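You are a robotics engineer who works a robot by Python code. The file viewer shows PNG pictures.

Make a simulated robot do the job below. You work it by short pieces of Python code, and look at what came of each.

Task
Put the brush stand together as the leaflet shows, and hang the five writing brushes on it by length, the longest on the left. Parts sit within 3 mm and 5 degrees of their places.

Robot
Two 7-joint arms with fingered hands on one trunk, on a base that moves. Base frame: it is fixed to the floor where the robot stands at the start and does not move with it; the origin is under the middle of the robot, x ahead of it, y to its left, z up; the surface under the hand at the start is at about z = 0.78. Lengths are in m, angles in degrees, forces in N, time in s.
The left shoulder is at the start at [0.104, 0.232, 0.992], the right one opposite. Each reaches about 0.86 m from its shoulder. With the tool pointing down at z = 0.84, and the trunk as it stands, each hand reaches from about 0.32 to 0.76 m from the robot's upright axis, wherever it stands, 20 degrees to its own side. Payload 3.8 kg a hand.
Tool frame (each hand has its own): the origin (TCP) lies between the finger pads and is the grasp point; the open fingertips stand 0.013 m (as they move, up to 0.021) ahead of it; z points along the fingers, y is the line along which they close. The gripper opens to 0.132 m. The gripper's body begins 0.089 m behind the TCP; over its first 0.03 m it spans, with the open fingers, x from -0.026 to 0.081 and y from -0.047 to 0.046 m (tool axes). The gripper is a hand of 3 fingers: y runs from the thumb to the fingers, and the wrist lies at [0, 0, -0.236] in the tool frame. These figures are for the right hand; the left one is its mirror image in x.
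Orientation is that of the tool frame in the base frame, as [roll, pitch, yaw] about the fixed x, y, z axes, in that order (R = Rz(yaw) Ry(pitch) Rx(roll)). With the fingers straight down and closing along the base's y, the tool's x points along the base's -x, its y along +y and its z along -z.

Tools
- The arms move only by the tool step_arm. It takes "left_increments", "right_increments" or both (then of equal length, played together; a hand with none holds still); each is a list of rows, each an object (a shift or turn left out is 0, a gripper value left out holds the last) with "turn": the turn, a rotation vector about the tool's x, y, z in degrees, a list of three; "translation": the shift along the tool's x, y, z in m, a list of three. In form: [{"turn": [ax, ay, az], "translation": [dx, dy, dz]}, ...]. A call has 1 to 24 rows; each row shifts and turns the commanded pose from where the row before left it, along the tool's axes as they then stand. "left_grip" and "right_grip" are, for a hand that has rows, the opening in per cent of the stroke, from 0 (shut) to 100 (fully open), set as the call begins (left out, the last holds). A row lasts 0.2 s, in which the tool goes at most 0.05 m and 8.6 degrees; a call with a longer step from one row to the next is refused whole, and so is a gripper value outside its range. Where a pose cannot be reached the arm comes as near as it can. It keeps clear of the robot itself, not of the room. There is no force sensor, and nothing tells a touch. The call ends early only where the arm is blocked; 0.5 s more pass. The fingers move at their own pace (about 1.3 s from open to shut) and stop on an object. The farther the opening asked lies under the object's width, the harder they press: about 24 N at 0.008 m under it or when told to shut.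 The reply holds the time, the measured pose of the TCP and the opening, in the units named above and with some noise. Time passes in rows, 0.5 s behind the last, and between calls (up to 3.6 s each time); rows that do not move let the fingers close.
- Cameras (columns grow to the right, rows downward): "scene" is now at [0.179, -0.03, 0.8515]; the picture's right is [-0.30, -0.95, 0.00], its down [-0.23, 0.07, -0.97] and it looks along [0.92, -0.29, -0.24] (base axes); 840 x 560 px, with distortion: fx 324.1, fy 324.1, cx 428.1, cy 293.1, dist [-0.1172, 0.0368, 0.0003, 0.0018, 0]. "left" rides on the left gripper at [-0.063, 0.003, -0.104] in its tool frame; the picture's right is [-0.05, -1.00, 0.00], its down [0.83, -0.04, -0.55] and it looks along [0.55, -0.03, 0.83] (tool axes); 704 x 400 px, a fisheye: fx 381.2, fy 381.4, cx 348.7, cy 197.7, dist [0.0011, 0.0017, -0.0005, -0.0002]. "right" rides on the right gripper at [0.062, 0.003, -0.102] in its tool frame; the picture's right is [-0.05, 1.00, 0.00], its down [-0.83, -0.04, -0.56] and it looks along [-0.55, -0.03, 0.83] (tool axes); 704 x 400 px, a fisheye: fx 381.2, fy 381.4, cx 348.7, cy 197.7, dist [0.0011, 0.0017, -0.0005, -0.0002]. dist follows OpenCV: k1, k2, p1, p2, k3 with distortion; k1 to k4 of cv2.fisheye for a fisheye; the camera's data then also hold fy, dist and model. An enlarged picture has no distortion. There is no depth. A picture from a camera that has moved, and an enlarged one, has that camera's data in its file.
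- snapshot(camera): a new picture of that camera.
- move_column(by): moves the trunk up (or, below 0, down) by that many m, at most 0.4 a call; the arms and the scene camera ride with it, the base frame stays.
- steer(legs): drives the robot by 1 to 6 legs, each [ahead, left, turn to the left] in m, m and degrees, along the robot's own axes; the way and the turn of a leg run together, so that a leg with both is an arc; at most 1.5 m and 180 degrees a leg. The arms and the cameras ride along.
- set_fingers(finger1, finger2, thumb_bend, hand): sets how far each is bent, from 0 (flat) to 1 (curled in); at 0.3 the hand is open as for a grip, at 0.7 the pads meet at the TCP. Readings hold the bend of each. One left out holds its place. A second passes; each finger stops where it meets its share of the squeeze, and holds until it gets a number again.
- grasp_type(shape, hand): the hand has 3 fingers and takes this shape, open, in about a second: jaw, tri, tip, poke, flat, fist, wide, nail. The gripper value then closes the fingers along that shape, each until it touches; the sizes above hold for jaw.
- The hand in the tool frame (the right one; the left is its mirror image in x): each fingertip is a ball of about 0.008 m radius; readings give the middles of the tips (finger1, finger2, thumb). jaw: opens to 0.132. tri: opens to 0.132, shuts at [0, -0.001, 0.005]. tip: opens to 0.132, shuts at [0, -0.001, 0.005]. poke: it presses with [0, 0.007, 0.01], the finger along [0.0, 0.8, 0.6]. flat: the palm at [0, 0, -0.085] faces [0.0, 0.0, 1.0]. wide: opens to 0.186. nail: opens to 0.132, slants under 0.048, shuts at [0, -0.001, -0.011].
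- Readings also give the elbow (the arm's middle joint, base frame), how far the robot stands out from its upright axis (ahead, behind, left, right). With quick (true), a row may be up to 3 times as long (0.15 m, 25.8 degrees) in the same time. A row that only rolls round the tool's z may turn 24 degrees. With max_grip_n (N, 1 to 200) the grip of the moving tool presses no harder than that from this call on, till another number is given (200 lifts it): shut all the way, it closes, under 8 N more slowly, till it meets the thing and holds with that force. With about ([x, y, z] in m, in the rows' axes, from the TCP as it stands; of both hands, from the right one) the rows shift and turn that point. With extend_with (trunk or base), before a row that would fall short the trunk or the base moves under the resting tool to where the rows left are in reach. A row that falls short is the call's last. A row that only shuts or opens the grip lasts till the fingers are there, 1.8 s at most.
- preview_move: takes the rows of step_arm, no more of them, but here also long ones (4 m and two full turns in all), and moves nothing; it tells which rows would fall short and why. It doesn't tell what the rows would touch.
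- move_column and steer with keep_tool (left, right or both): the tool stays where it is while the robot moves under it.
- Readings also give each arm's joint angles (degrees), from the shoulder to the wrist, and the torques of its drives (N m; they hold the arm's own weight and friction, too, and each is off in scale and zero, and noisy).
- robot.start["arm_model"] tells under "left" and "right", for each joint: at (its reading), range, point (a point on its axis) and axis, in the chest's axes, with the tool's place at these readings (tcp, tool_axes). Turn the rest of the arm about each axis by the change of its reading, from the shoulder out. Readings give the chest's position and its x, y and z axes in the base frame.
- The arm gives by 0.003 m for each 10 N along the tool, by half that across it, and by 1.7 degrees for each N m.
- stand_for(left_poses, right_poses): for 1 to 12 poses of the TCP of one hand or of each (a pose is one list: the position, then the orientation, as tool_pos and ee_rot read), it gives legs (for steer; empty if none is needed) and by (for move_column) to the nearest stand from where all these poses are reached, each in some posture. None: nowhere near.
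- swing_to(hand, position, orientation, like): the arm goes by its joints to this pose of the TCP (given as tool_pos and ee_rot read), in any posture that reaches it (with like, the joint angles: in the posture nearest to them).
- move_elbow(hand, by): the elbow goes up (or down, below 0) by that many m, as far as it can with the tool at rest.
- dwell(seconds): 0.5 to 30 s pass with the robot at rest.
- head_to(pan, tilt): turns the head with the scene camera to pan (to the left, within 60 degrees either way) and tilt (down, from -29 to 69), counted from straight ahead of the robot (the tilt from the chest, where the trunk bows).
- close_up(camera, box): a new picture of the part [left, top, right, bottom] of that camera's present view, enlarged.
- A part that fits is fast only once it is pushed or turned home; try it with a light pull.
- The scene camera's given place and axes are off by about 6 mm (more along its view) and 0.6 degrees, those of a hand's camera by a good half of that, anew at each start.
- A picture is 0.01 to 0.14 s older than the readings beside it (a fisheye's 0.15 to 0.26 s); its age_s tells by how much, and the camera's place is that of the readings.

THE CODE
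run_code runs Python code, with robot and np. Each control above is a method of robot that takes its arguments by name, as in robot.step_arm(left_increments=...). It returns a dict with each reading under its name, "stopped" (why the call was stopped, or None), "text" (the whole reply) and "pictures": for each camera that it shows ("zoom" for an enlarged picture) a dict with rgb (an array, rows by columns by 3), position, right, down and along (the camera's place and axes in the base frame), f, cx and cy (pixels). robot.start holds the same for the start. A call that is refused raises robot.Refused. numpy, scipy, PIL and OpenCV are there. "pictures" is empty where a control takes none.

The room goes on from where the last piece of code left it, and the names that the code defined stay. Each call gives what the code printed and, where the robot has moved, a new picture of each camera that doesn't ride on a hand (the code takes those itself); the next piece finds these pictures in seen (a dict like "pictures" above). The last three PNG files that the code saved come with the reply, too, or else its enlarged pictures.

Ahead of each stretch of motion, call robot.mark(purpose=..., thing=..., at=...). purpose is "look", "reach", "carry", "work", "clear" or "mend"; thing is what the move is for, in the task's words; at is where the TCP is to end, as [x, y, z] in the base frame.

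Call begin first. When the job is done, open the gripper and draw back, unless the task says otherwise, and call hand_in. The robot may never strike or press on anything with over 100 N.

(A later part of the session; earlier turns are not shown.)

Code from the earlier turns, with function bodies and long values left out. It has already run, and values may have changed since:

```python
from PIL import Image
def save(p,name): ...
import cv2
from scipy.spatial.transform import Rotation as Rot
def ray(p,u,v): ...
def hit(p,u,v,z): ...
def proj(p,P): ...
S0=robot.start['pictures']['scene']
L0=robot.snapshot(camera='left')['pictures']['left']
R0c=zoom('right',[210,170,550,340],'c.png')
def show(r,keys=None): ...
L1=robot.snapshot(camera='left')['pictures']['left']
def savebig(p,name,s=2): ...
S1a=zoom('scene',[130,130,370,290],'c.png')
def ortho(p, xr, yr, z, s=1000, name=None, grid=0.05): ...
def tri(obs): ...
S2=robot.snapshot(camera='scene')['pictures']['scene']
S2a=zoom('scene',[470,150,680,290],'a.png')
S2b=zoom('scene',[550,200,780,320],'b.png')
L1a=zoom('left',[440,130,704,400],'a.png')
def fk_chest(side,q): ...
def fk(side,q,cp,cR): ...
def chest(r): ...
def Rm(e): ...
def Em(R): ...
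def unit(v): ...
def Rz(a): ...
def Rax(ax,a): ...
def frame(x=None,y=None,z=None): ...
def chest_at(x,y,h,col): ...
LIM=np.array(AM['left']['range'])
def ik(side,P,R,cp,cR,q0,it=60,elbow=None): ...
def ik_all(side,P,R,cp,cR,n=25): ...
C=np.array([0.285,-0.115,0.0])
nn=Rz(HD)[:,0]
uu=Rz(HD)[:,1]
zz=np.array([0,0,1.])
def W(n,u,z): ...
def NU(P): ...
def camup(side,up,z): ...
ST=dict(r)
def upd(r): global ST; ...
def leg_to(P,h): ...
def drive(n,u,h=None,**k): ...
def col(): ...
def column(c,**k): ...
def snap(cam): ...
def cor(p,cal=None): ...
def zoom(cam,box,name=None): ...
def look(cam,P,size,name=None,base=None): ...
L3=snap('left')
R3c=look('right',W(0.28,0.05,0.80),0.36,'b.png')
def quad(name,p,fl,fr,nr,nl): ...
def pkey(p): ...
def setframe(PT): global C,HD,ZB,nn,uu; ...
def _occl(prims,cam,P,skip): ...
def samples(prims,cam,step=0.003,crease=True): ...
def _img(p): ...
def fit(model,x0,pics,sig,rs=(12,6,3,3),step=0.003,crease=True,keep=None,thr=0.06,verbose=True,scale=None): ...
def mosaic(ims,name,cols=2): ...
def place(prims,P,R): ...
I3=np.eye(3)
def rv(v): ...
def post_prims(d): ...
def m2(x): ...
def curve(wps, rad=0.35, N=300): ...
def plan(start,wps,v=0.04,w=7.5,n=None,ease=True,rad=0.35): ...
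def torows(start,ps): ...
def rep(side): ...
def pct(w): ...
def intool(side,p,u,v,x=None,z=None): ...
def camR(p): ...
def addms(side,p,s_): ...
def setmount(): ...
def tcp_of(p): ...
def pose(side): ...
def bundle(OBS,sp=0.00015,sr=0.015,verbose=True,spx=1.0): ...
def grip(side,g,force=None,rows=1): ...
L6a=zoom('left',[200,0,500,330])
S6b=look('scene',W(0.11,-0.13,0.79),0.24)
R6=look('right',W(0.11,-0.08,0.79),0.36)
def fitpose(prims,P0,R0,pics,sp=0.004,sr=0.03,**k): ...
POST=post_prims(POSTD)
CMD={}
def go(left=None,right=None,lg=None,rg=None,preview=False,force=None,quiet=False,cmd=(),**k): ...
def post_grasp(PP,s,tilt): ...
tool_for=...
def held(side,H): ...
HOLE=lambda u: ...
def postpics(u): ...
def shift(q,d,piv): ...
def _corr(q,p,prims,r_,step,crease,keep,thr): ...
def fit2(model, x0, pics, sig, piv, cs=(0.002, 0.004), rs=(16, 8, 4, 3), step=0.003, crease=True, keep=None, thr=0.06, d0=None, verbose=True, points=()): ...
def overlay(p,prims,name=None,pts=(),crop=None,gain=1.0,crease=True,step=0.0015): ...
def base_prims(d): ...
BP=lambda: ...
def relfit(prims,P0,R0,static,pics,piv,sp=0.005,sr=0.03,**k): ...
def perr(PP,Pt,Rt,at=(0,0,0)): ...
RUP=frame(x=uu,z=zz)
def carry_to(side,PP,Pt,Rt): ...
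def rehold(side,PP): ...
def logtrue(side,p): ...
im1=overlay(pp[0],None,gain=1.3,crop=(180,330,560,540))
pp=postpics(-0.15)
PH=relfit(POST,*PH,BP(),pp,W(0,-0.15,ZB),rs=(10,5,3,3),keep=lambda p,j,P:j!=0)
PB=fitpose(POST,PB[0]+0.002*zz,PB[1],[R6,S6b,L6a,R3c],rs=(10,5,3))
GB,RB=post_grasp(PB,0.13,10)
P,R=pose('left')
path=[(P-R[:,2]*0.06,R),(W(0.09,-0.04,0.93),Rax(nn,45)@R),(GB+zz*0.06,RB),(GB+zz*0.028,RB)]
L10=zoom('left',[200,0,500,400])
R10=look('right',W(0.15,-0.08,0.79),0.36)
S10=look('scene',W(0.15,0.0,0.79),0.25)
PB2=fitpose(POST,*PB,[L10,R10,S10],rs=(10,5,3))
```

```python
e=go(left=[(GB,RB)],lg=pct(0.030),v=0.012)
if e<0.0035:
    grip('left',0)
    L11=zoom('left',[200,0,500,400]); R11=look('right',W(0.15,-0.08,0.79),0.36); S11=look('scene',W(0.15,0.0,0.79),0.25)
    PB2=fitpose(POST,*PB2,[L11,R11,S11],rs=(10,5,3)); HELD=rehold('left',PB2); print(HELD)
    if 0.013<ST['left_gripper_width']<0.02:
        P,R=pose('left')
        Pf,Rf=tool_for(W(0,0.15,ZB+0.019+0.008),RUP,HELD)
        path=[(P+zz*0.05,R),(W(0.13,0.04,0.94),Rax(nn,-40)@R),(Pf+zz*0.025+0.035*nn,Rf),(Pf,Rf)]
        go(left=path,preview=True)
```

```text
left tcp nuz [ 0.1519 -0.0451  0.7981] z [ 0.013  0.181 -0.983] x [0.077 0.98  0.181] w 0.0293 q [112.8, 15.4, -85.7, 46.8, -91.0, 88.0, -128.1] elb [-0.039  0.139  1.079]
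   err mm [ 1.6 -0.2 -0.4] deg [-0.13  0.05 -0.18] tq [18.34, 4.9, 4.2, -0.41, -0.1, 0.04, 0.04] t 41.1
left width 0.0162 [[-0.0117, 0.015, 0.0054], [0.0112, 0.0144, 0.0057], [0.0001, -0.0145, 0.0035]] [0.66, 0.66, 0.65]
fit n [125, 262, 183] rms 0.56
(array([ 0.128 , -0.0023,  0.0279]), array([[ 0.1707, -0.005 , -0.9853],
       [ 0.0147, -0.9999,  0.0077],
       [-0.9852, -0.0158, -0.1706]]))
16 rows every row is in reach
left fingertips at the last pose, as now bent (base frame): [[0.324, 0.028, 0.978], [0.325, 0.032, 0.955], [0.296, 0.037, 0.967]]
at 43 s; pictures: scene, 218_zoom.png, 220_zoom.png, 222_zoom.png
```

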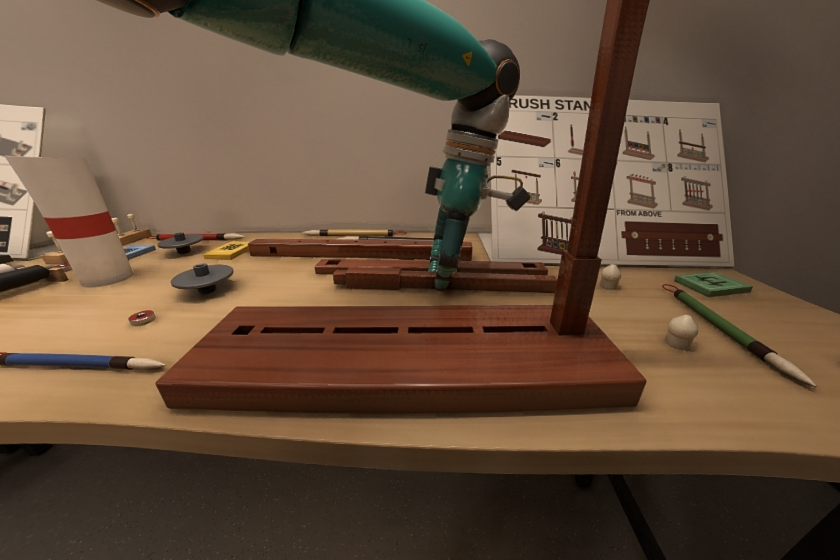

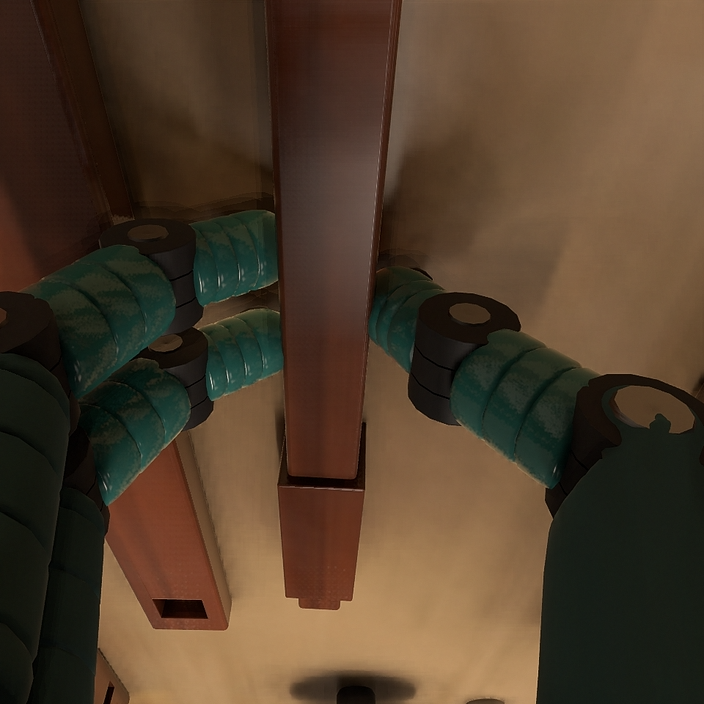

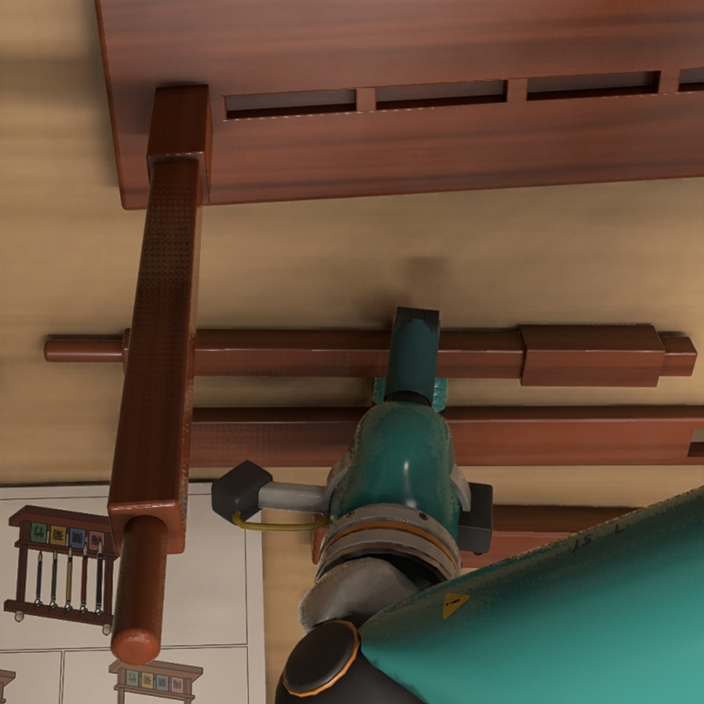

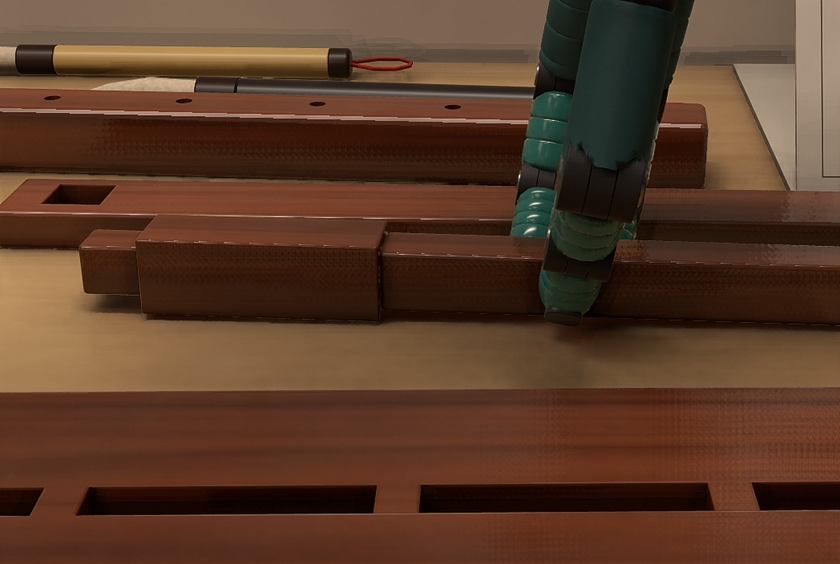

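```python
robot.mark(purpose='carry',thing='second post',at=list(Pf-zz*0.027))
e=go(left=path,v=0.035,w=6.5)
pp=postpics(0.15)
PH=relfit(POST,*held('left',HELD),BP(),pp,W(0,0.15,ZB),rs=(30,16,8,3,3))
perr(PH,W(0,0.15,ZB),RUP,(0,0,-0.019)); logtrue('left',pp[2])
mosaic([overlay(pp[i],place(POST,*PH)+BP(),gain=1.3,step=0.003) for i in(0,2)],'a.png')
```

```text
left tcp nuz [0.0004 0.1535 0.9681] z [ 0.022 -0.985 -0.171] x [ 0.004  0.171 -0.985] w 0.0161 q [34.9, 77.0, -11.9, 109.5, -27.6, 57.4, -171.3] elb [-0.273  0.521  1.003]
   err mm [-0.8 -2.2  2.2] deg [0.04 0.02 0.38] tq [8.2, 10.66, 6.55, 1.3, 1.02, -0.11, 0.05] t 46.7
fit n [164, 163, 155, 223, 212] rms 0.5 {'left0': [1.1, 2.1, 0.4], 'right1': [0.7, 0.8, 1.0], 'scene2': [-0.7, -1.0, 0.7]}
part off (n,u,z) mm [-0.21  0.8  30.15] deg [ 0.02  0.25 -0.76]
cam-derived [-1.4  -2.3  -0.4   0.05 -0.12 -0.1 ] reading [-0.8  -2.1   0.1   0.18 -0.14 -0.23] cmd [-0.6  -0.1  -2.6   0.01 -0.14 -0.48]
at 47 s; pictures: scene, a.png
```

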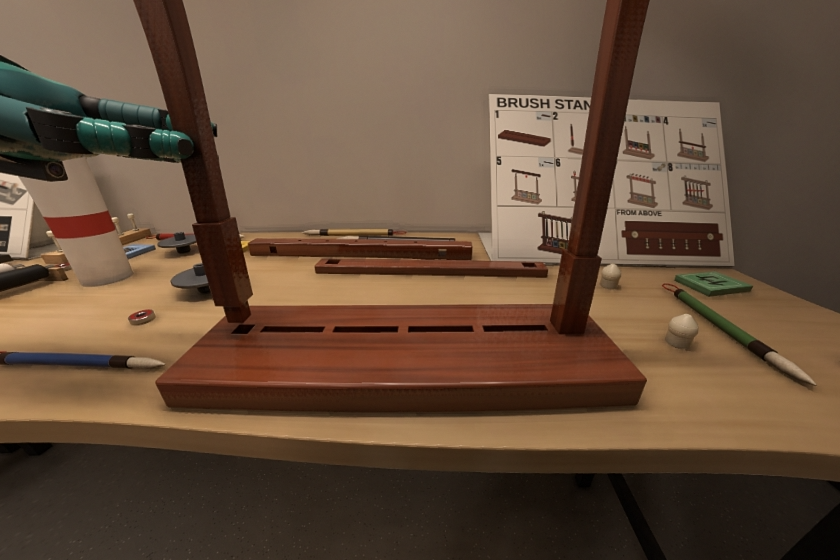

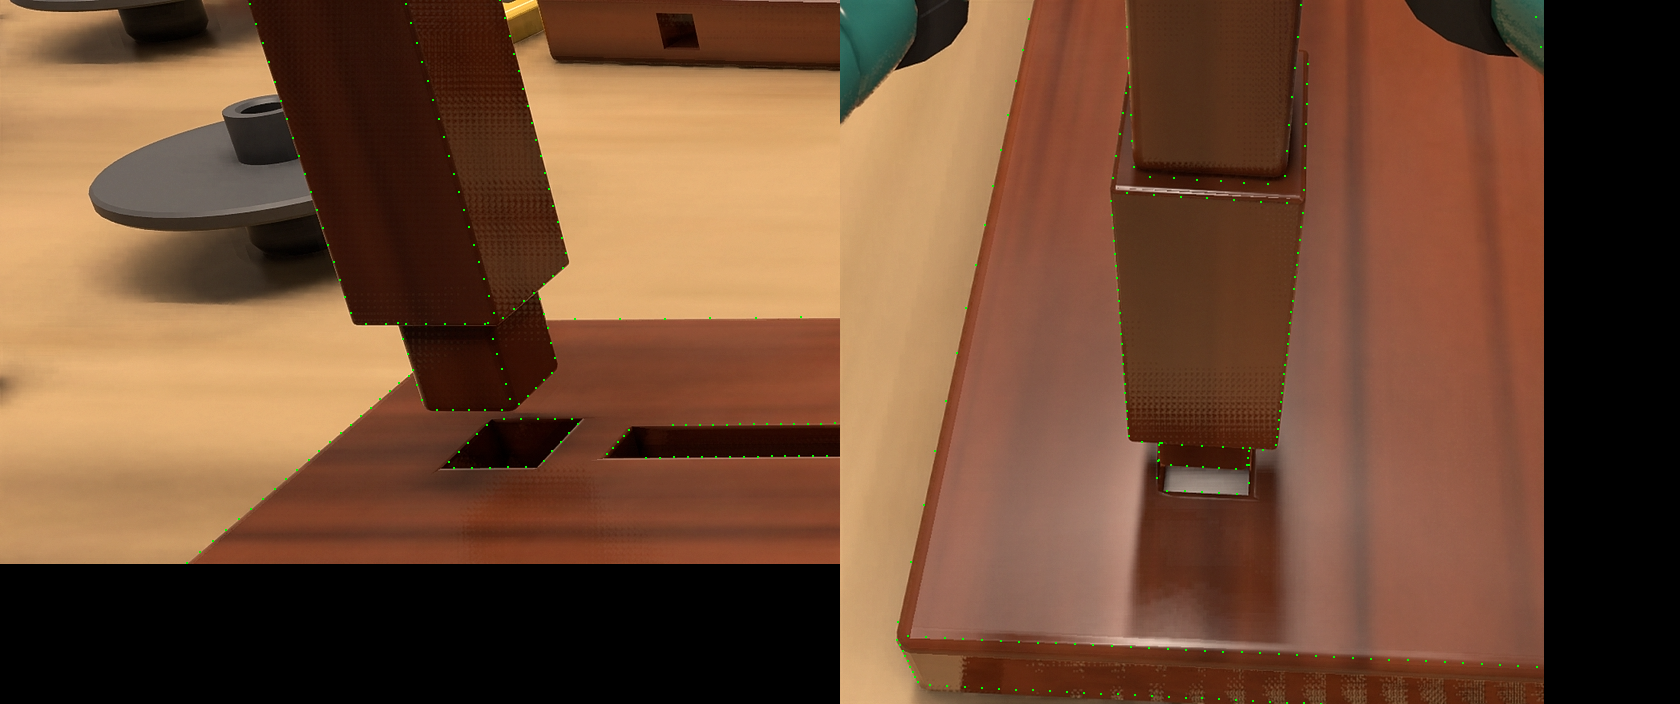

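```python
HELD=rehold('left',PH)
go(left=[carry_to('left',PH,W(0,0.15,ZB+0.019+0.0015),RUP)],v=0.005,w=2)
pp=postpics(0.15)
PH=relfit(POST,*held('left',HELD),BP(),pp,W(0,0.15,ZB),rs=(12,6,3,3))
d,a=perr(PH,W(0,0.15,ZB),RUP,(0,0,-0.019))
if np.abs(d[:2]).max()<0.0012:
    HELD=rehold('left',PH); P,R=pose('left'); c=-(d[0]*nn+d[1]*uu)
    go(left=[(P+c-0.0008*zz,R),(P+c-(d[2]+0.0015)*zz,R)],v=0.005,w=2)
    pp=postpics(0.15)
    PH=relfit(POST,*held('left',HELD),BP(),pp,W(0,0.15,ZB),rs=(14,7,3,3),keep=lambda p,j,P:j!=0); perr(PH,W(0,0.15,ZB),RUP)
mosaic([overlay(pp[i],None,gain=1.3,crop=(150,250,650,560)) for i in(0,2)],'a.png')
```

```text
left tcp nuz [0.0003 0.1524 0.9592] z [ 0.03  -0.985 -0.173] x [ 0.003  0.173 -0.985] w 0.0165 q [32.9, 71.4, -7.9, 109.2, -34.4, 59.5, -167.0] elb [-0.274  0.514  0.976]
   err mm [ 0.3 -0.3  0.7] deg [ 0.09  0.22 -0.33] tq [8.16, 10.73, 6.37, 1.9, 1.05, -0.38, -0.03] t 47.8
fit n [157, 159, 144, 200, 231] rms 0.53 {'left0': [0.4, 0.9, 0.9], 'right1': [0.9, 0.4, 0.0], 'scene2': [-1.3, -1.6, 1.0]}
part off (n,u,z) mm [-0.46 -1.7  21.03] deg [-0.06 -0.14 -0.45]
at 48 s; pictures: scene, a.png
```

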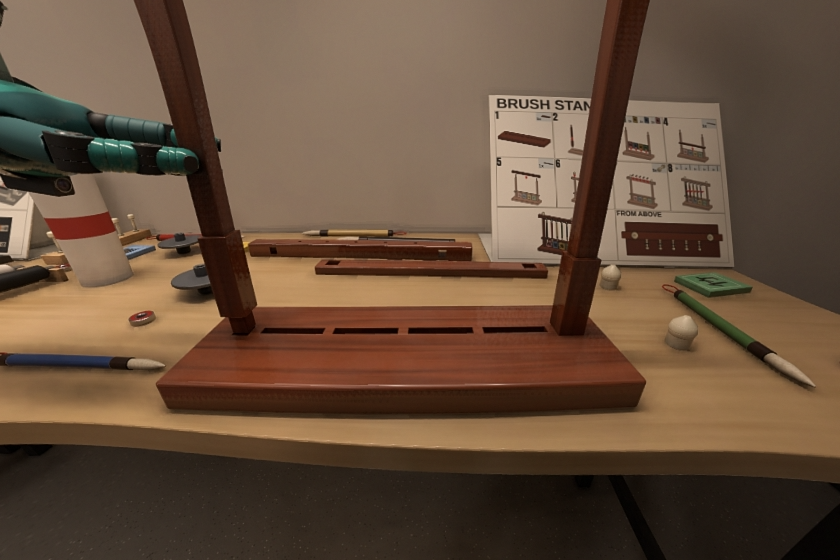

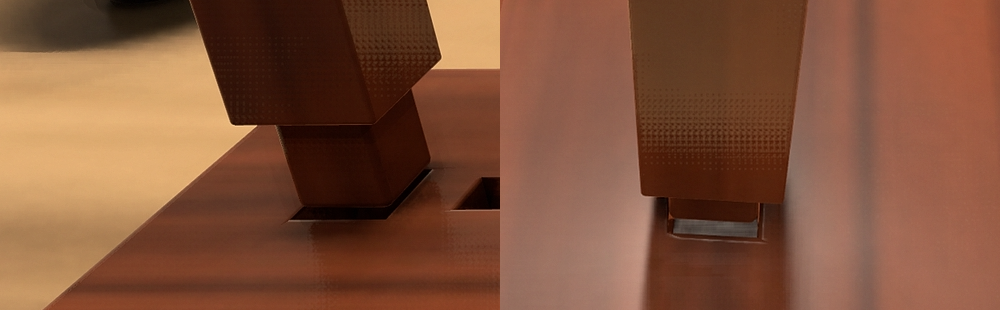

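```python
HELD=rehold('left',PH); P,R=pose('left'); c=-(d[0]*nn+d[1]*uu)*0.9
go(left=[(P+c-0.0005*zz,R),(P+c-0.006*zz,R)],v=0.003,w=2)
pp=postpics(0.15)
PH=relfit(POST,*held('left',HELD),BP(),pp,W(0,0.15,ZB),rs=(14,7,3,3),keep=lambda p,j,P:P[2]>ZB-0.0005); d,a=perr(PH,W(0,0.15,ZB),RUP,(0,0,-0.019))
if d[2]<0.0168:
    P,R=pose('left'); HELD=rehold('left',PH)
    go(left=[(P-(d[2]+0.0012)*zz,R)],v=0.006,w=2)
    pp=postpics(0.15)
    PH=relfit(POST,*held('left',HELD),BP(),pp,W(0,0.15,ZB),rs=(14,7,3,3),keep=lambda p,j,P:j!=0); perr(PH,W(0,0.15,ZB),RUP)
mosaic([overlay(pp[i],None,gain=1.3,crop=(150,250,650,560)) for i in(0,2)],'a.png')
```

```text
left tcp nuz [0.0005 0.1552 0.9537] z [ 0.029 -0.984 -0.176] x [ 0.002  0.176 -0.984] w 0.0165 q [31.6, 65.0, -2.4, 108.6, -41.5, 64.0, -162.0] elb [-0.278  0.501  0.944]
   err mm [-0.2  1.2  0.5] deg [ 0.17  0.04 -0.05] tq [7.37, 10.31, 6.16, 2.18, 0.97, -0.33, 0.04] t 49.0
fit n [155, 155, 140, 219, 221] rms 0.45 {'left0': [0.2, 0.1, -0.8], 'right1': [0.8, 0.8, -0.5], 'scene2': [-0.9, -1.4, 0.9]}
part off (n,u,z) mm [-0.31 -0.01 15.7 ] deg [-0.33 -0.25  0.14]
left tcp nuz [0.0017 0.1558 0.9387] z [ 0.03  -0.985 -0.17 ] x [ 0.005  0.17  -0.985] w 0.0165 q [31.0, 61.2, -1.1, 107.6, -45.0, 66.2, -161.6] elb [-0.281  0.487  0.924]
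   err mm [1.2 0.6 1.9] deg [-0.33 -0.16  0.05] tq [5.6, 9.63, 4.11, 1.84, -0.05, 0.12, -0.05] t 50.2
fit n [163, 147, 143, 209, 222] rms 0.45 {'left0': [-1.0, 0.7, -1.3], 'right1': [1.0, 0.9, -0.8], 'scene2': [-0.9, -1.1, 0.7]}
part off (n,u,z) mm [-0.1   0.42  0.34] deg [-0.44 -0.1   0.14]
at 50 s; pictures: scene, a.png
```

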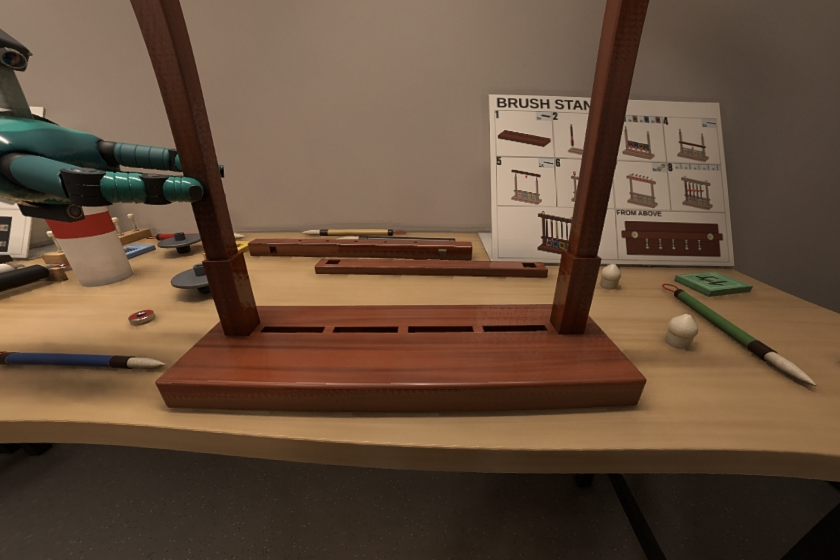

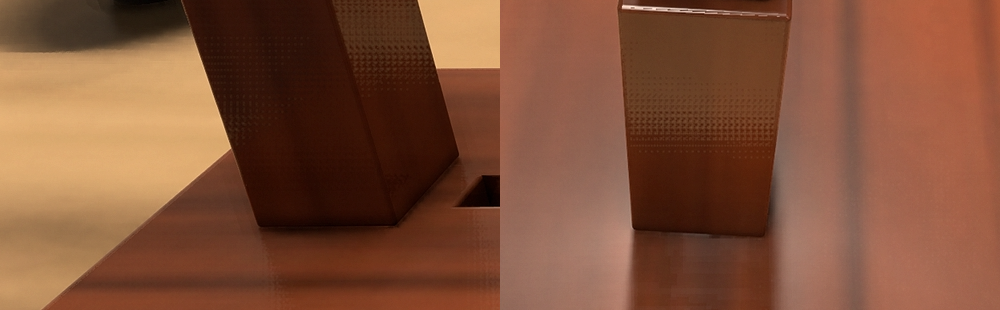

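```python
ZT=0.7805
R12a=look('right',W(-0.057,-0.4455,0.79),0.13); R12b=look('right',W(0.154,-0.428,0.79),0.13); S12=look('scene',W(0.154,-0.428,0.79),0.13)
def orthoNU(p,n0,u0,half,z,s=4000,gain=1.3):
    q=cor(p); N=int(2*half*s); a=half-(np.arange(N)+.5)/s; NN_,UU_=np.meshgrid(n0+a,u0+a,indexing='ij')
    P=C+NN_.reshape(-1,1)*nn+UU_.reshape(-1,1)*uu+z*zz; uv=proj(q,P)
    im=cv2.remap(np.clip(np.asarray(p['rgb'])*gain,0,255).astype(np.uint8),uv[:,0].reshape(N,N).astype(np.float32),uv[:,1].reshape(N,N).astype(np.float32),cv2.INTER_CUBIC)
    return Image.fromarray(im)
mosaic([orthoNU(R12a,-0.057,-0.4455,0.06,0.79),orthoNU(S2b,-0.057,-0.4455,0.06,0.79),orthoNU(S2a,0.154,-0.428,0.06,0.79),orthoNU(S1a,0.317,0.345,0.06,0.79),orthoNU(S1a,0.298,0.566,0.06,0.79),orthoNU(R0c,0.317,0.345,0.06,0.79)],'a.png',cols=3)
```

```text
at 50 s; pictures: a.png
```

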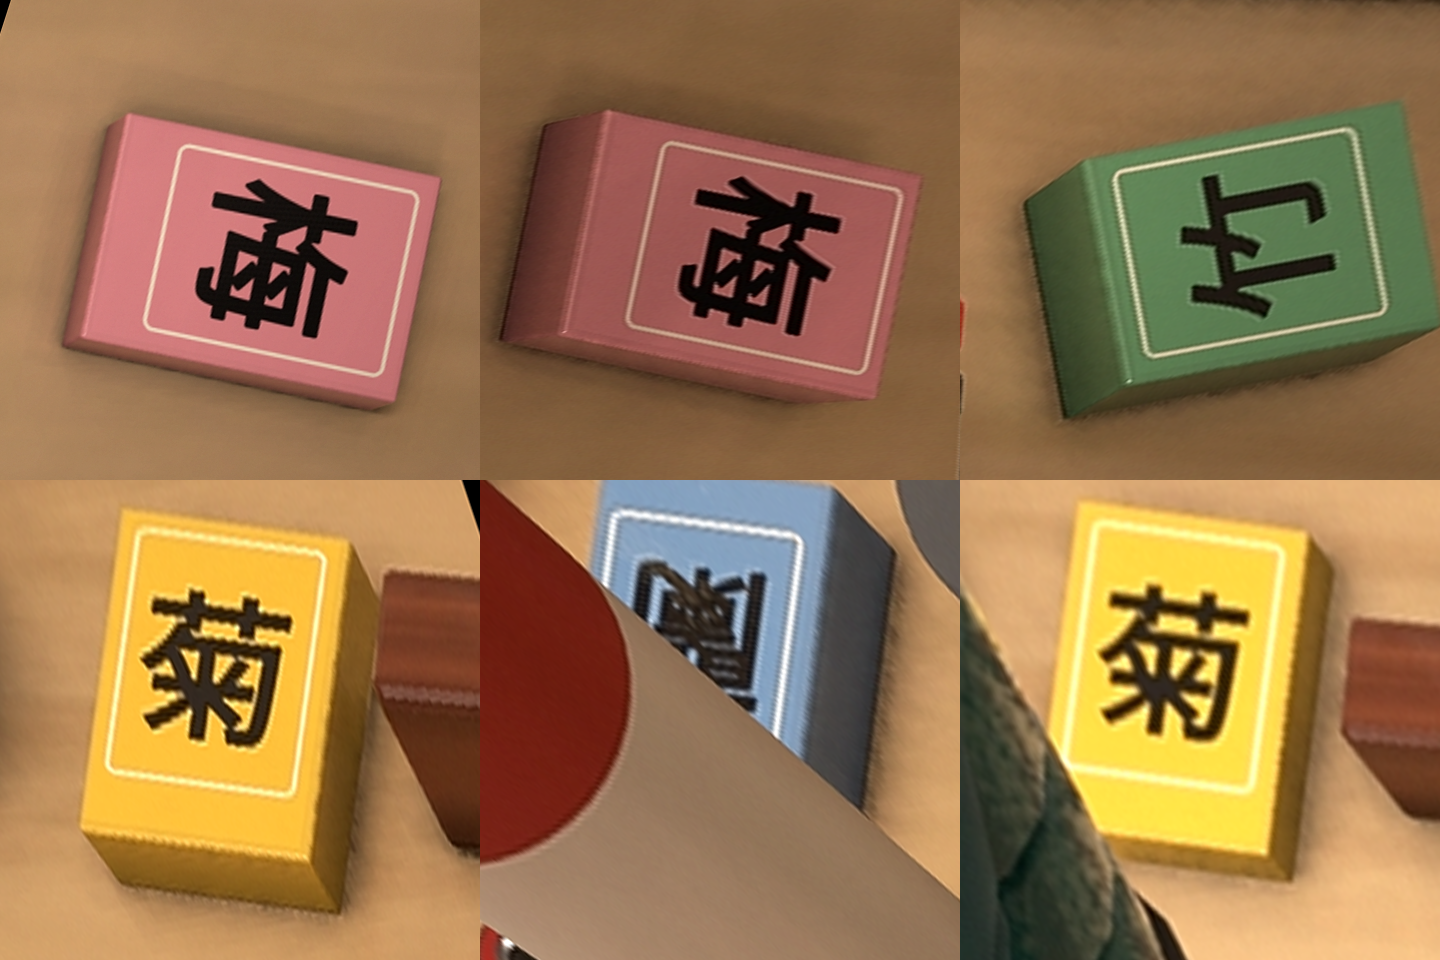

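```python
def segd(A,B,Cc,D):
    # distances between segment sets (n,3)x(m,3)
    A=A[:,None];u=(B[:,None]-A);Cc=Cc[None];v=(D[None]-Cc);w=A-Cc
    a=(u*u).sum(-1)+1e-12;b=(u*v).sum(-1);c=(v*v).sum(-1)+1e-12;d=(u*w).sum(-1);e=(v*w).sum(-1)
    den=a*c-b*b; s=np.clip(np.where(den>1e-14,(b*e-c*d)/np.maximum(den,1e-14),0),0,1)
    t=np.clip((b*s+e)/c,0,1); s=np.clip((b*t-d)/a,0,1)
    return np.linalg.norm(w+s[...,None]*u-t[...,None]*v,axis=-1)
def handcaps(side,w):
    m=1 if side=='right' else -1; t=w/2+0.008; c=[]
    for nm,x,s in(('f1',0.012,1),('f2',-0.012,1),('th',0,-1)):
        a=(x*m,s*t,0.005);b=(x*m,s*(t+0.012),-0.013);d=(x*m,s*(0.5*t+0.037),-0.045);e=(x*m,s*0.033,-0.09)
        c+=[(nm+'tip',a,a,0.008),(nm+'a',a,b,0.008),(nm+'b',b,d,0.0105),(nm+'c',d,e,0.012)]
    c+=[('palm',(0,-.02,-.118),(0,.02,-.118),0.03),('cam',(.066*m,0,-.108),(.066*m,0,-.108),0.019),('stalk',(.03*m,0,-.115),(.06*m,0,-.122),0.012),('plate',(-.03*m,0,-.105),(-.03*m,0,-.13),0.014),('house',(0,0,-.15),(0,0,-.19),0.035),('wrist',(0,0,-.236),(0,0,-.236),0.045)]
    return c
def armcaps(side,P,R,pts,w,extra=()):
    c=[(n,P+R@np.array(a),P+R@np.array(b),r) for n,a,b,r in handcaps(side,w)+list(extra)]
    if pts is not None:
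        wr=P-R[:,2]*0.236; mid=wr+0.35*(pts[3]-wr)
        c+=[('fore1',wr,mid,0.047),('fore2',mid,pts[3],0.058),('upper',pts[3],pts[1],0.062)]
    return c
def capd(c1,c2):
    f=lambda c,i:np.array([a[i] for a in c],float)
    D=segd(f(c1,1),f(c1,2),f(c2,1),f(c2,2))-f(c1,3)[:,None]-f(c2,3)[None]; i,j=np.unravel_index(D.argmin(),D.shape)
    return D[i,j],c1[i][0],c2[j][0]
ENV={'postL':(W(0,.15,.81),W(0,.15,1.125),0.014),'postR':(W(0,-.15,.81),W(0,-.15,1.125),0.014),'roll':(np.array([.57,.327,.79]),np.array([.57,.327,.945]),0.034)}
def envcaps(skip=()): return [(k,)+v for k,v in ENV.items() if k not in skip]
print(NU(hit(cor(S2),377,216,ZT)),NU(hit(cor(S2),568,157,ZT)),NU(hit(cor(S2),330,170,ZT)), tri([(cor(S0),519,86),(cor(seen['scene']|{'cam':'scene'}),488,95)])[0], NU(tri([(cor(S0),519,86),(cor(seen['scene']|{'cam':'scene'}),488,95)])[0]), NU(tri([(cor(S0),758,101),(cor(seen['scene']|{'cam':'scene'}),720,103)])[0]))
def ikstep(side,P,R,cp,cR,q):
    q=np.array(q,float); mid=LIM.mean(1); hr=(LIM[:,1]-LIM[:,0])/2
    t,Rt,pts,ax=fk(side,q,cp,cR); J=np.vstack([np.cross(ax,t-pts).T,0.3*ax.T]); nv=np.linalg.svd(J)[2][-1]
    mar=hr-np.abs(q-mid); g=-np.sign(q-mid)*np.clip(25-mar,0,25)/25
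    q=np.clip(q+nv*(nv@g)*6,LIM[:,0],LIM[:,1])
    return ik(side,P,R,cp,cR,q,it=12)
def simulate(paths,q0=None,starts=None,ch=None,w=0.04,extra={},skip=(),verbose=True,**k):
    ch=ch or chest(ST); q={s:np.array((q0 or {}).get(s,ST[s+'_joint angles']),float) for s in('left','right')}
    S_={s:(starts or {}).get(s) or pose(s) for s in q}; wd=w if isinstance(w,dict) else {'left':w,'right':w}
    n=max(len(plan(S_[s],p_,**k)) for s,p_ in paths.items()); pl={s:(plan(S_[s],paths[s],n=n,**k) if s in paths else [S_[s]]*n) for s in q}
    worst={'env':(9,),'self':(9,)}; err=0; mar={s:(999,0) for s in paths}; trav={s:0 for s in paths}
    for i in range(n):
        cs={}
        for s in q:
            if s in paths:
                qn,e,pts=ikstep(s,*pl[s][i],*ch,q[s]); trav[s]+=np.abs(qn-q[s]).max(); q[s]=qn; err=max(err,e); m=np.minimum(qn-LIM[:,0],LIM[:,1]-qn)
                if m.min()<mar[s][0]: mar[s]=(round(m.min()),int(m.argmin())+1)
            else: pts=fk(s,q[s],*ch)[2]
            cs[s]=armcaps(s,*pl[s][i],pts,wd[s],extra.get(s,()))
            d=capd(cs[s],envcaps(skip))
            if d[0]<worst['env'][0]: worst['env']=(round(d[0],3),s,d[1],d[2],i)
        d=capd(cs['left'],cs['right'])
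        if d[0]<worst['self'][0]: worst['self']=(round(d[0],3),d[1],d[2],i)
    if verbose: print('n',n,'ikerr',round(err,4),'env',worst['env'],'self',worst['self'],'margin',mar,{s:(q[s].round().tolist(),NU(fk(s,q[s],*ch)[2][3]).round(2).tolist()) for s in paths})
    return dict(q=q,starts={s:pl[s][-1] for s in q},err=err,env=worst['env'],self=worst['self'],mar=mar,n=n,trav=trav)
def tile_prims(d=(0.010,0.058,0.080)): return [('box',(0,0,0),I3,(d[0]/2,d[1]/2,d[2]/2))]
def tile0(n,u,ang): return W(n,u,ZT+0.005),frame(x=zz,z=np.cos(np.radians(ang))*nn+np.sin(np.radians(ang))*uu)
TP0=tile0(-0.0617,-0.4505,-101.5); TG0=tile0(0.1535,-0.4375,100.5)
def m3(x): return place(tile_prims(x[12:]),TP0[0]+x[:3],rv(x[3:6])@TP0[1])+place(tile_prims(x[12:]),TG0[0]+x[6:9],rv(x[9:12])@TG0[1])
x=fit2(m3,np.r_[np.zeros(12),.010,.058,.08],[R12a,S2b,S2a,S12,R12b,L1a],([.004]*3+[.003,.003,.04])*2+[.002]*3,W(0.05,-0.44,0.79),cs=(0.0012,0.002),rs=(14,8,4,3))
print(x[12:]); TP=(TP0[0]+x[:3],rv(x[3:6])@TP0[1]); TG=(TG0[0]+x[6:9],rv(x[9:12])@TG0[1]); print(NU(TP[0]),NU(TG[0]))
mosaic([overlay(p,m3(x),gain=1.3).resize((560,376)) for p in (S2a,S2b)],'a.png')
```

```text
[ 0.2465 -0.1351  0.7805] [ 0.2248 -0.5462  0.7805] [ 0.4329 -0.1378  0.7805] [ 0.6312 -0.3167  1.044 ] [ 0.383  -0.1319  1.044 ] [ 0.37   -0.5516  1.0455]
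fit n [147, 239, 181, 130, 104, 264] rms 0.63 {'left0': [-0.2, 0.0, 1.0], 'right1': [1.6, -2.0, -2.6], 'scene2': [-0.6, 1.0, 0.3], 'scene3': [-0.9, 1.6, 1.4]}
[0.0084 0.0578 0.08  ]
[-0.0608 -0.4509  0.7854] [ 0.1534 -0.4443  0.7842]
at 50 s; pictures: a.png
```

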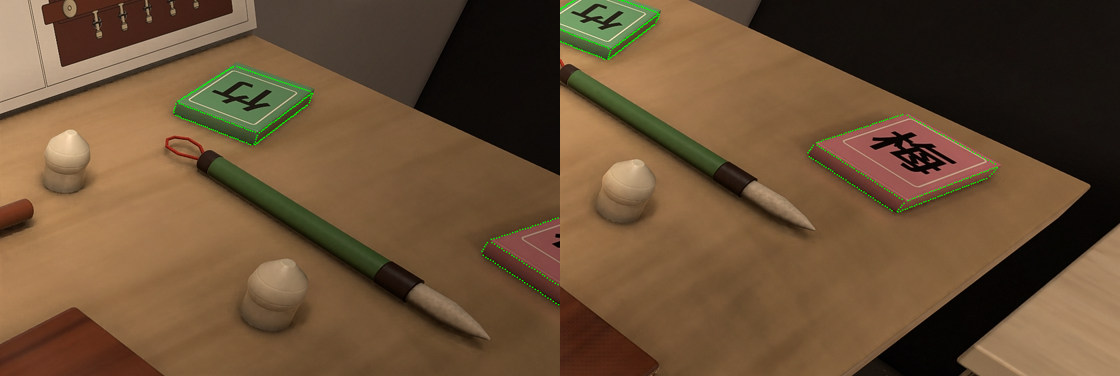

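```python
TILE=tile_prims((0.0088,0.058,0.080))
for i,u_ in enumerate(np.linspace(-0.15,-0.54,14)):
    f=(u_+0.135)/-0.41; ENV['leaf%d'%i]=(W(0.2465-0.022*f+0.012,u_,0.785),W(0.383-0.013*f+0.012,u_,1.04),0.014)
def T2(A,B): return A[0]+A[1]@B[0],A[1]@B[1]
def Tinv(A): return -A[1].T@A[0],A[1].T
def giver(side,camtop,s=0.0):   # tool pose in the tile frame (x face normal, z up)
    return np.array([0.0045+0.0035+0.005-0.0045,0,s]),camup(side,(0,0,1 if camtop else -1),(-1,0,0))
def taker(side,camdir,th,depth=0.016,off=0.0):  # camdir: +1 camera toward +y_T ; th>0: wrist leans away from the camera side
    t=np.radians(th); z=np.array([0,camdir*np.sin(t),-np.cos(t)]); R=camup(side,(0,camdir,0),z)
    return np.array([0,off,0.04-depth])-z*0.005,R
def slotpose(u,dz=0): return W(0,u,ZB-0.0085+0.04+dz),frame(x=-nn,z=zz)
def vpose(n,u,z,al,be,sgn=1):   # sgn=1: giver on the right
    a=np.radians(al); x=-sgn*uu*np.sin(a)+zz*np.cos(a); t=sgn*uu*np.cos(a)+zz*np.sin(a)
    return W(n,u,z),Rax(x,be)@frame(x=x,z=t)
def up(T,d): return T[0]+zz*d,T[1]
def back(T,d): return T[0]-T[1][:,2]*d,T[1]
Lp=pose('left'); Rp=pose('right')
for camtop in(1,0):
    G=T2(TG,giver('right',camtop))
    mid=(W(-0.1,-0.38,1.08),(Rot.from_matrix(Rp[1])*Rot.from_rotvec((Rot.from_matrix(Rp[1]).inv()*Rot.from_matrix(G[1])).as_rotvec()*0.5)).as_matrix())
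    print('camtop',camtop)
    s1=simulate({'right':[mid,up(G,0.1),G],'left':[back(Lp,0.06)]},w={'left':0.045,'right':0.075},skip=('postL',))
    for al,be,n_,u_ in((35,0,-0.1,-0.05),(45,0,-0.1,-0.03),(35,20,-0.1,-0.05),(35,-20,-0.1,-0.05)):
        H=vpose(n_,u_,0.92,al,be); Gh=T2(H,giver('right',camtop)); Bh=T2(H,taker('left',1,33))
        print(' ',al,be,end=' ')
        s2=simulate({'right':[up(G,0.06),(W(-0.1,-0.3,0.9),G[1]),Gh],'left':[(W(-0.13,0.2,0.98),Lp[1]),back(Bh,0.08),Bh]},q0=s1['q'],starts=s1['starts'],w={'left':0.035,'right':0.058})
```

```text
camtop 1
n 19 ikerr 0.0002 env (np.float64(0.011), 'right', 'f2b', 'leaf10', 18) self (np.float64(0.324), 'upper', 'f1b', 0) margin {'right': (1, 6), 'left': (11, 7)} {'right': ([99.0, 72.0, -87.0, 66.0, 103.0, -73.0, 2.0], [-0.13, -0.48, 1.11]), 'left': ([30.0, 53.0, 14.0, 102.0, -50.0, 83.0, -157.0], [-0.29, 0.47, 0.89])}
  35 0 n 18 ikerr 0.0997 env (np.float64(0.017), 'right', 'f2c', 'postR', 14) self (np.float64(0.027), 'f2tip', 'thtip', 17) margin {'right': (3, 4), 'left': (0, 4)} {'right': ([111.0, 76.0, -79.0, 140.0, 98.0, -46.0, 87.0], [-0.14, -0.48, 1.16]), 'left': ([-61.0, 147.0, 76.0, 144.0, 11.0, -42.0, -106.0], [-0.14, 0.41, 1.17])}
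  45 0 n 18 ikerr 0.1018 env (np.float64(0.018), 'right', 'f2c', 'postR', 14) self (np.float64(0.027), 'f2tip', 'thtip', 17) margin {'right': (3, 4), 'left': (0, 7)} {'right': ([106.0, 77.0, -80.0, 141.0, 95.0, -34.0, 84.0], [-0.15, -0.49, 1.15]), 'left': ([-59.0, 147.0, 87.0, 144.0, -141.0, 49.0, 53.0], [-0.14, 0.4, 1.18])}
  35 20 n 18 ikerr 0.1314 env (np.float64(0.019), 'right', 'f2c', 'postR', 14) self (np.float64(0.027), 'f2tip', 'thtip', 17) margin {'right': (2, 4), 'left': (0, 4)} {'right': ([110.0, 76.0, -78.0, 140.0, 98.0, -47.0, 67.0], [-0.14, -0.48, 1.16]), 'left': ([-60.0, -23.0, -64.0, 144.0, -156.0, 27.0, -113.0], [-0.65, 0.04, 1.01])}
  35 -20 n 18 ikerr 0.0179 env (np.float64(0.016), 'right', 'f1c', 'postR', 14) self (np.float64(0.027), 'f2tip', 'thtip', 17) margin {'right': (4, 4), 'left': (0, 4)} {'right': ([112.0, 76.0, -80.0, 140.0, 98.0, -45.0, 107.0], [-0.14, -0.48, 1.17]), 'left': ([-64.0, 139.0, 83.0, 142.0, -139.0, 21.0, 44.0], [-0.17, 0.44, 1.17])}
camtop 0
n 19 ikerr 0.0274 env (np.float64(0.017), 'right', 'thb', 'leaf10', 18) self (np.float64(0.321), 'upper', 'f1b', 0) margin {'right': (0, 6), 'left': (11, 7)} {'right': ([82.0, 71.0, -58.0, 70.0, 85.0, -84.0, -172.0], [-0.15, -0.5, 1.06]), 'left': ([30.0, 53.0, 14.0, 102.0, -50.0, 83.0, -157.0], [-0.29, 0.47, 0.89])}
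  35 0 n 18 ikerr 0.0997 env (np.float64(0.019), 'right', 'thc', 'postR', 14) self (np.float64(0.024), 'f2tip', 'f2tip', 17) margin {'right': (0, 7), 'left': (0, 4)} {'right': ([89.0, 70.0, -52.0, 140.0, 94.0, -62.0, -91.0], [-0.13, -0.49, 1.08]), 'left': ([-61.0, 147.0, 76.0, 144.0, 11.0, -42.0, -106.0], [-0.14, 0.41, 1.17])}
  45 0 n 18 ikerr 0.1018 env (np.float64(0.019), 'right', 'thc', 'postR', 13) self (np.float64(0.024), 'f2tip', 'f2tip', 17) margin {'right': (0, 7), 'left': (0, 7)} {'right': ([83.0, 71.0, -52.0, 140.0, 92.0, -50.0, -95.0], [-0.15, -0.5, 1.07]), 'left': ([-59.0, 147.0, 87.0, 144.0, -141.0, 49.0, 53.0], [-0.14, 0.4, 1.18])}
  35 20 n 18 ikerr 0.1314 env (np.float64(0.023), 'right', 'thc', 'postR', 13) self (np.float64(0.024), 'f2tip', 'f2tip', 17) margin {'right': (0, 7), 'left': (0, 4)} {'right': ([88.0, 69.0, -51.0, 140.0, 94.0, -62.0, -111.0], [-0.13, -0.48, 1.08]), 'left': ([-60.0, -23.0, -64.0, 144.0, -156.0, 27.0, -113.0], [-0.65, 0.04, 1.01])}
  35 -20 n 18 ikerr 0.0179 env (np.float64(0.018), 'right', 'thc', 'postR', 14) self (np.float64(0.024), 'f2tip', 'f2tip', 17) margin {'right': (0, 7), 'left': (0, 4)} {'right': ([90.0, 70.0, -53.0, 140.0, 94.0, -61.0, -71.0], [-0.13, -0.49, 1.09]), 'left': ([-64.0, 139.0, 83.0, 142.0, -139.0, 21.0, 44.0], [-0.17, 0.44, 1.17])}
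at 50 s; pictures: none, as the robot has not moved
```

```python
def inchest(p,cp,cR):
    q=cor(p); o=dict(q); o['position']=cR.T@(q['position']-cp)
    for k in('right','down','along'): o[k]=cR.T@q[k]
    return o
c0=chest(robot.start); c1=(np.array([-0.0089,-0.0001,1.1778]),np.array([[0.9875,0,-0.1577],[0,1,0],[0.1577,0,0.9875]]).T); c3=(np.array([-0.1184,-0.0532,1.0948]),np.array([[0.8904,-0.1852,-0.4158],[0.2036,0.9791,0],[0.4071,-0.0847,0.9094]]).T)
a,b,c=inchest(L0,*c0),inchest(L1,*c1),inchest(L3,*c3)
print('light',tri([(a,427,265),(b,431,247),(c,424,252)]),'visor',tri([(a,505,300),(b,497,298),(c,500,293)]))
def ikbest(side,T,ch,seeds):
    best=None
    for q0 in seeds:
        q,e,pts=ik(side,T[0],T[1],*ch,q0,it=30)
        if e>1e-3: continue
        for _ in range(4): q,e,pts=ikstep(side,T[0],T[1],*ch,q)
        m=np.minimum(q-LIM[:,0],LIM[:,1]-q).min()
        if e<1e-3 and (best is None or m>best[0]): best=(m,q,pts)
    return best
ch=chest(ST); res_=[]
for al in(0,15,30):
  for be in(0,-20,-40):
    for n_,u_,z_ in((-0.1,-0.05,0.87),(-0.11,-0.12,0.87),(-0.11,-0.2,0.87),(-0.06,-0.05,0.88)):
        H=vpose(n_,u_,z_,al,be); Bh=T2(H,taker('left',1,33)); Gh=T2(H,giver('right',1))
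        bl=ikbest('left',Bh,ch,[[70,45,-50,115,-70,25,-30],[50,30,-30,110,-70,40,-60]]); br=ikbest('right',Gh,ch,[[110,70,-80,120,100,-60,90]])
        if bl and br:
            cl=armcaps('left',*Bh,bl[2],0.03); cr=armcaps('right',*Gh,br[2],0.058)
            res_.append((min(bl[0],br[0]),al,be,n_,u_,z_,capd(cl+cr,envcaps()),bl[1].round(),br[1].round(),NU(Bh[0]-0.236*Bh[1][:,2]).round(2)))
res_.sort(key=lambda a:-a[0])
for a in res_[:12]: print(round(a[0]),a[1:6],round(a[6][0],3),a[6][1:],*a[7:])
```

```text
light (array([ 0.1775,  0.0613, -0.2642]), array([0.0064, 0.0023, 0.0041])) visor (array([ 0.131 , -0.054 , -0.1843]), array([0.0131, 0.0138, 0.0009]))
24 (0, -40, -0.06, -0.05, 0.88) -0.027 ('house', 'postL') [ 39.  39. -23. 109. -58.  56. -74.] [123.  48. -86. 120.  99. -78. 136.] [-0.02  0.21  0.88]
18 (0, -20, -0.06, -0.05, 0.88) -0.01 ('fore2', 'postR') [ 27.  43. -25. 126. -75.  31. -63.] [122.  48. -85. 120.  99. -78. 116.] [-0.11  0.21  0.88]
17 (15, -40, -0.06, -0.05, 0.88) -0.028 ('house', 'postL') [ 48.  49. -29. 116. -69.  52. -55.] [117.  60. -83. 127.  96. -65. 132.] [-0.02  0.2   0.95]
17 (0, -40, -0.1, -0.05, 0.87) 0.013 ('house', 'postL') [ 33.  40. -24. 115. -60.  54. -75.] [123.  47. -86. 127.  97. -77. 144.] [-0.06  0.21  0.87]
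14 (0, -20, -0.1, -0.05, 0.87) 0.013 ('fore2', 'postR') [ 21.  43. -26. 130. -78.  28. -65.] [122.  47. -86. 127.  97. -77. 124.] [-0.15  0.21  0.87]
13 (30, -40, -0.06, -0.05, 0.88) -0.033 ('fore1', 'postL') [ 61.  56. -37. 121. -78.  54. -35.] [108.  70. -81. 131.  95. -50. 124.] [-0.02  0.17  1.01]
10 (15, -20, -0.06, -0.05, 0.88) 0.002 ('fore1', 'postR') [  40.   57.  -34.  134. -104.   28.  -24.] [116.  59. -83. 127.  96. -65. 112.] [-0.11  0.2   0.95]
9 (15, -40, -0.1, -0.05, 0.87) 0.012 ('house', 'postL') [ 43.  51. -30. 123. -72.  48. -53.] [116.  59. -84. 135.  91. -64. 140.] [-0.06  0.2   0.94]
7 (0, -20, -0.11, -0.12, 0.87) 0.032 ('f1c', 'postR') [  30.   39.  -41.  130. -105.   20.  -42.] [120.  61. -86. 137.  96. -77. 120.] [-0.16  0.14  0.87]
7 (0, -40, -0.11, -0.12, 0.87) 0.005 ('fore1', 'postL') [ 38.  34. -33. 115. -70.  46. -69.] [120.  61. -87. 137.  96. -76. 140.] [-0.07  0.14  0.87]
7 (0, 0, -0.11, -0.12, 0.87) 0.031 ('f2c', 'postR') [   7.   16.  -36.  137. -146.   27.  -30.] [119.  61. -85. 137.  96. -77. 100.] [-0.24  0.11  0.87]
7 (0, 0, -0.06, -0.05, 0.88) -0.01 ('fore2', 'postR') [  13.   32.  -26.  137. -131.   23.  -25.] [122.  48. -85. 120.  99. -79.  96.] [-0.19  0.18  0.88]
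at 50 s; pictures: none, as the robot has not moved
```

```python
x_,y_,h_=ST['robot x, y, heading']; chT=chest_at(x_,y_,h_,0.2); res_=[]
for al in(0,15,30):
  for be in(15,0,-20,-35):
    for n_,u_,z_ in((-0.1,-0.05,0.88),(-0.11,-0.12,0.88),(-0.12,-0.18,0.88),(-0.13,-0.08,0.88)):
        H=vpose(n_,u_,z_,al,be); Bh=T2(H,taker('left',1,33)); Gh=T2(H,giver('right',1))
        bl=ikbest('left',Bh,chT,[[70,45,-50,115,-70,25,-30],[30,30,-30,110,-70,40,-60]]); br=ikbest('right',Gh,chT,[[100,70,-80,120,100,-60,90]])
        if bl and br:
            cl=armcaps('left',*Bh,bl[2],0.03); cr=armcaps('right',*Gh,br[2],0.058); d=capd(cl+cr,envcaps())
            res_.append((min(bl[0],br[0],d[0]*600),al,be,n_,u_,z_,d,bl[1].round(),br[1].round(),NU(Bh[0]-0.236*Bh[1][:,2]).round(2)))
res_.sort(key=lambda a:-a[0])
for a in res_[:10]: print(round(a[0]),a[1:6],round(a[6][0],3),a[6][1:],*a[7:])
```

```text
21 (15, -20, -0.1, -0.05, 0.88) 0.041 ('fore1', 'postR') [ 19.  44. -38. 121. -93.  31. -53.] [ 94.  50. -91. 123.  83. -57. 113.] [-0.15  0.2   0.95]
20 (0, -20, -0.1, -0.05, 0.88) 0.033 ('fore2', 'postR') [  8.  30. -27. 110. -69.  42. -84.] [100.  39. -93. 117.  88. -70. 117.] [-0.15  0.21  0.88]
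19 (0, 0, -0.1, -0.05, 0.88) 0.032 ('fore2', 'postR') [ -0.  32. -36. 121. -85.  12. -76.] [100.  39. -93. 117.  88. -71.  97.] [-0.23  0.18  0.88]
19 (0, 15, -0.1, -0.05, 0.88) 0.032 ('fore2', 'postR') [ -13.   18.  -35.  124. -132.    9.  -45.] [100.  39. -92. 117.  88. -71.  82.] [-0.29  0.13  0.88]
19 (0, -35, -0.1, -0.05, 0.88) 0.031 ('house', 'postL') [ 19.  30. -27.  98. -61.  58. -88.] [100.  39. -93. 117.  88. -70. 132.] [-0.08  0.21  0.88]
18 (15, -35, -0.1, -0.05, 0.88) 0.031 ('house', 'postL') [ 26.  40. -34. 109. -74.  50. -67.] [ 94.  50. -91. 123.  83. -57. 128.] [-0.08  0.2   0.95]
18 (0, -20, -0.13, -0.08, 0.88) 0.057 ('fore2', 'postR') [  6.  29. -32. 114. -74.  36. -82.] [100.  44. -94. 126.  85. -70. 121.] [-0.18  0.18  0.88]
18 (0, -35, -0.13, -0.08, 0.88) 0.051 ('fore1', 'postL') [ 17.  28. -31. 103. -65.  53. -86.] [ 99.  44. -94. 126.  85. -70. 136.] [-0.11  0.18  0.88]
18 (0, 15, -0.13, -0.08, 0.88) 0.057 ('fore2', 'postR') [ -17.   15.  -40.  125. -139.    7.  -45.] [ 98.  45. -92. 126.  85. -71.  86.] [-0.32  0.1   0.88]
18 (0, 0, -0.13, -0.08, 0.88) 0.057 ('fore2', 'postR') [  -1.   31.  -43.  123. -107.    7.  -58.] [ 99.  45. -93. 126.  85. -71. 101.] [-0.26  0.15  0.88]
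at 50 s; pictures: none, as the robot has not moved
```

```python
def rmid(A,B,t): return A@rv(Rot.from_matrix(A.T@B).as_rotvec()*t)
def flat(T): 
    R=frame(x=zz,z=T[1][:,2]*[1,1,0]); return np.r_[T[0][:2],ZT+0.0045],R
ZT=0.780; TG=flat(TG); TP=flat(TP)
G=T2(TG,giver('right',1)); print(NU(G[0]))
robot.mark(purpose='clear',thing='second post',at=list(back(pose('left'),0.07)[0]))
grip('left',pct(0.040))
Lp=pose('left'); Rp=pose('right')
robot.mark(purpose='reach',thing='green tile',at=list(G[0]))
pr=[(W(-0.1,-0.38,1.08),rmid(Rp[1],G[1],0.5)),up(G,0.12),up(G,0.04)]; pl_=[back(Lp,0.07),(back(Lp,0.07)[0]-0.09*nn-0.03*zz,Lp[1])]
simulate({'right':pr,'left':pl_},w={'left':0.04,'right':0.075},skip=('postL',))
go(left=pl_,right=pr,preview=True)
e=go(left=pl_,right=pr,rg=pct(0.074))
R13=zoom('right',[200,40,500,340]); S13=look('scene',TG[0],0.2)
TG2=fitpose(TILE,*TG,[R13,S13],sp=[.004,.004,.002],sr=[.003,.003,.04],rs=(20,10,5,3)); print(NU(TG2[0]),NU(TG[0]))
mosaic([overlay(R13,place(TILE,*TG2)),overlay(S13,place(TILE,*TG2),gain=1.3)],'a.png')
```

```text
[ 0.1534 -0.4443  0.793 ]
left width 0.0408 [[-0.0125, 0.028, 0.0048], [0.0123, 0.0281, 0.0052], [-0.0005, -0.0283, 0.0042]] [0.58, 0.58, 0.57]
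n 19 ikerr 0.0002 env (np.float64(0.031), 'right', 'f2b', 'leaf10', 18) self (np.float64(0.323), 'upper', 'f1b', 0) margin {'right': (1, 6), 'left': (11, 7)} {'right': ([103.0, 75.0, -87.0, 68.0, 102.0, -78.0, 3.0], [-0.14, -0.49, 1.13]), 'left': ([11.0, 47.0, 25.0, 115.0, -50.0, 86.0, -158.0], [-0.38, 0.47, 0.87])}
19 rows every row is in reach
left fingertips at the last pose, as now bent (base frame): [[0.261, 0.112, 0.928], [0.262, 0.116, 0.904], [0.205, 0.125, 0.916]]
right fingertips at the last pose, as now bent (base frame): [[0.421, -0.569, 0.829], [0.421, -0.593, 0.829], [0.272, -0.581, 0.83]]
left tcp nuz [-0.0916  0.2247  0.9176] z [ 0.029 -0.985 -0.173] x [ 0.002  0.173 -0.985] w 0.0412 q [10.8, 48.7, 23.6, 114.4, -49.6, 84.6, -159.9] elb [-0.388  0.471  0.878]
   err mm [ 0.3  0.4 -0.9] deg [ 0.01  0.08 -0.09] tq [3.23, 9.38, 4.33, 2.87, 0.91, -0.25, -0.05] t 55.7
right tcp nuz [ 0.1551 -0.4458  0.8328] z [ 0.001  0.002 -1.   ] x [-0.19   0.982  0.002] w 0.0753 q [98.6, 74.1, -80.3, 67.2, 99.0, -79.9, 3.2] elb [-0.138 -0.49   1.118]
   err mm [ 1.7 -1.5 -0.2] deg [ 0.13 -0.07 -0.  ] tq [13.5, 7.59, 6.08, -0.38, -0.08, 0.03, -0.02] t 55.7
fit n [115, 100] rms 0.65
[ 0.1533 -0.4456  0.7843] [ 0.1534 -0.4443  0.7845]
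at 56 s; pictures: scene, a.png
```

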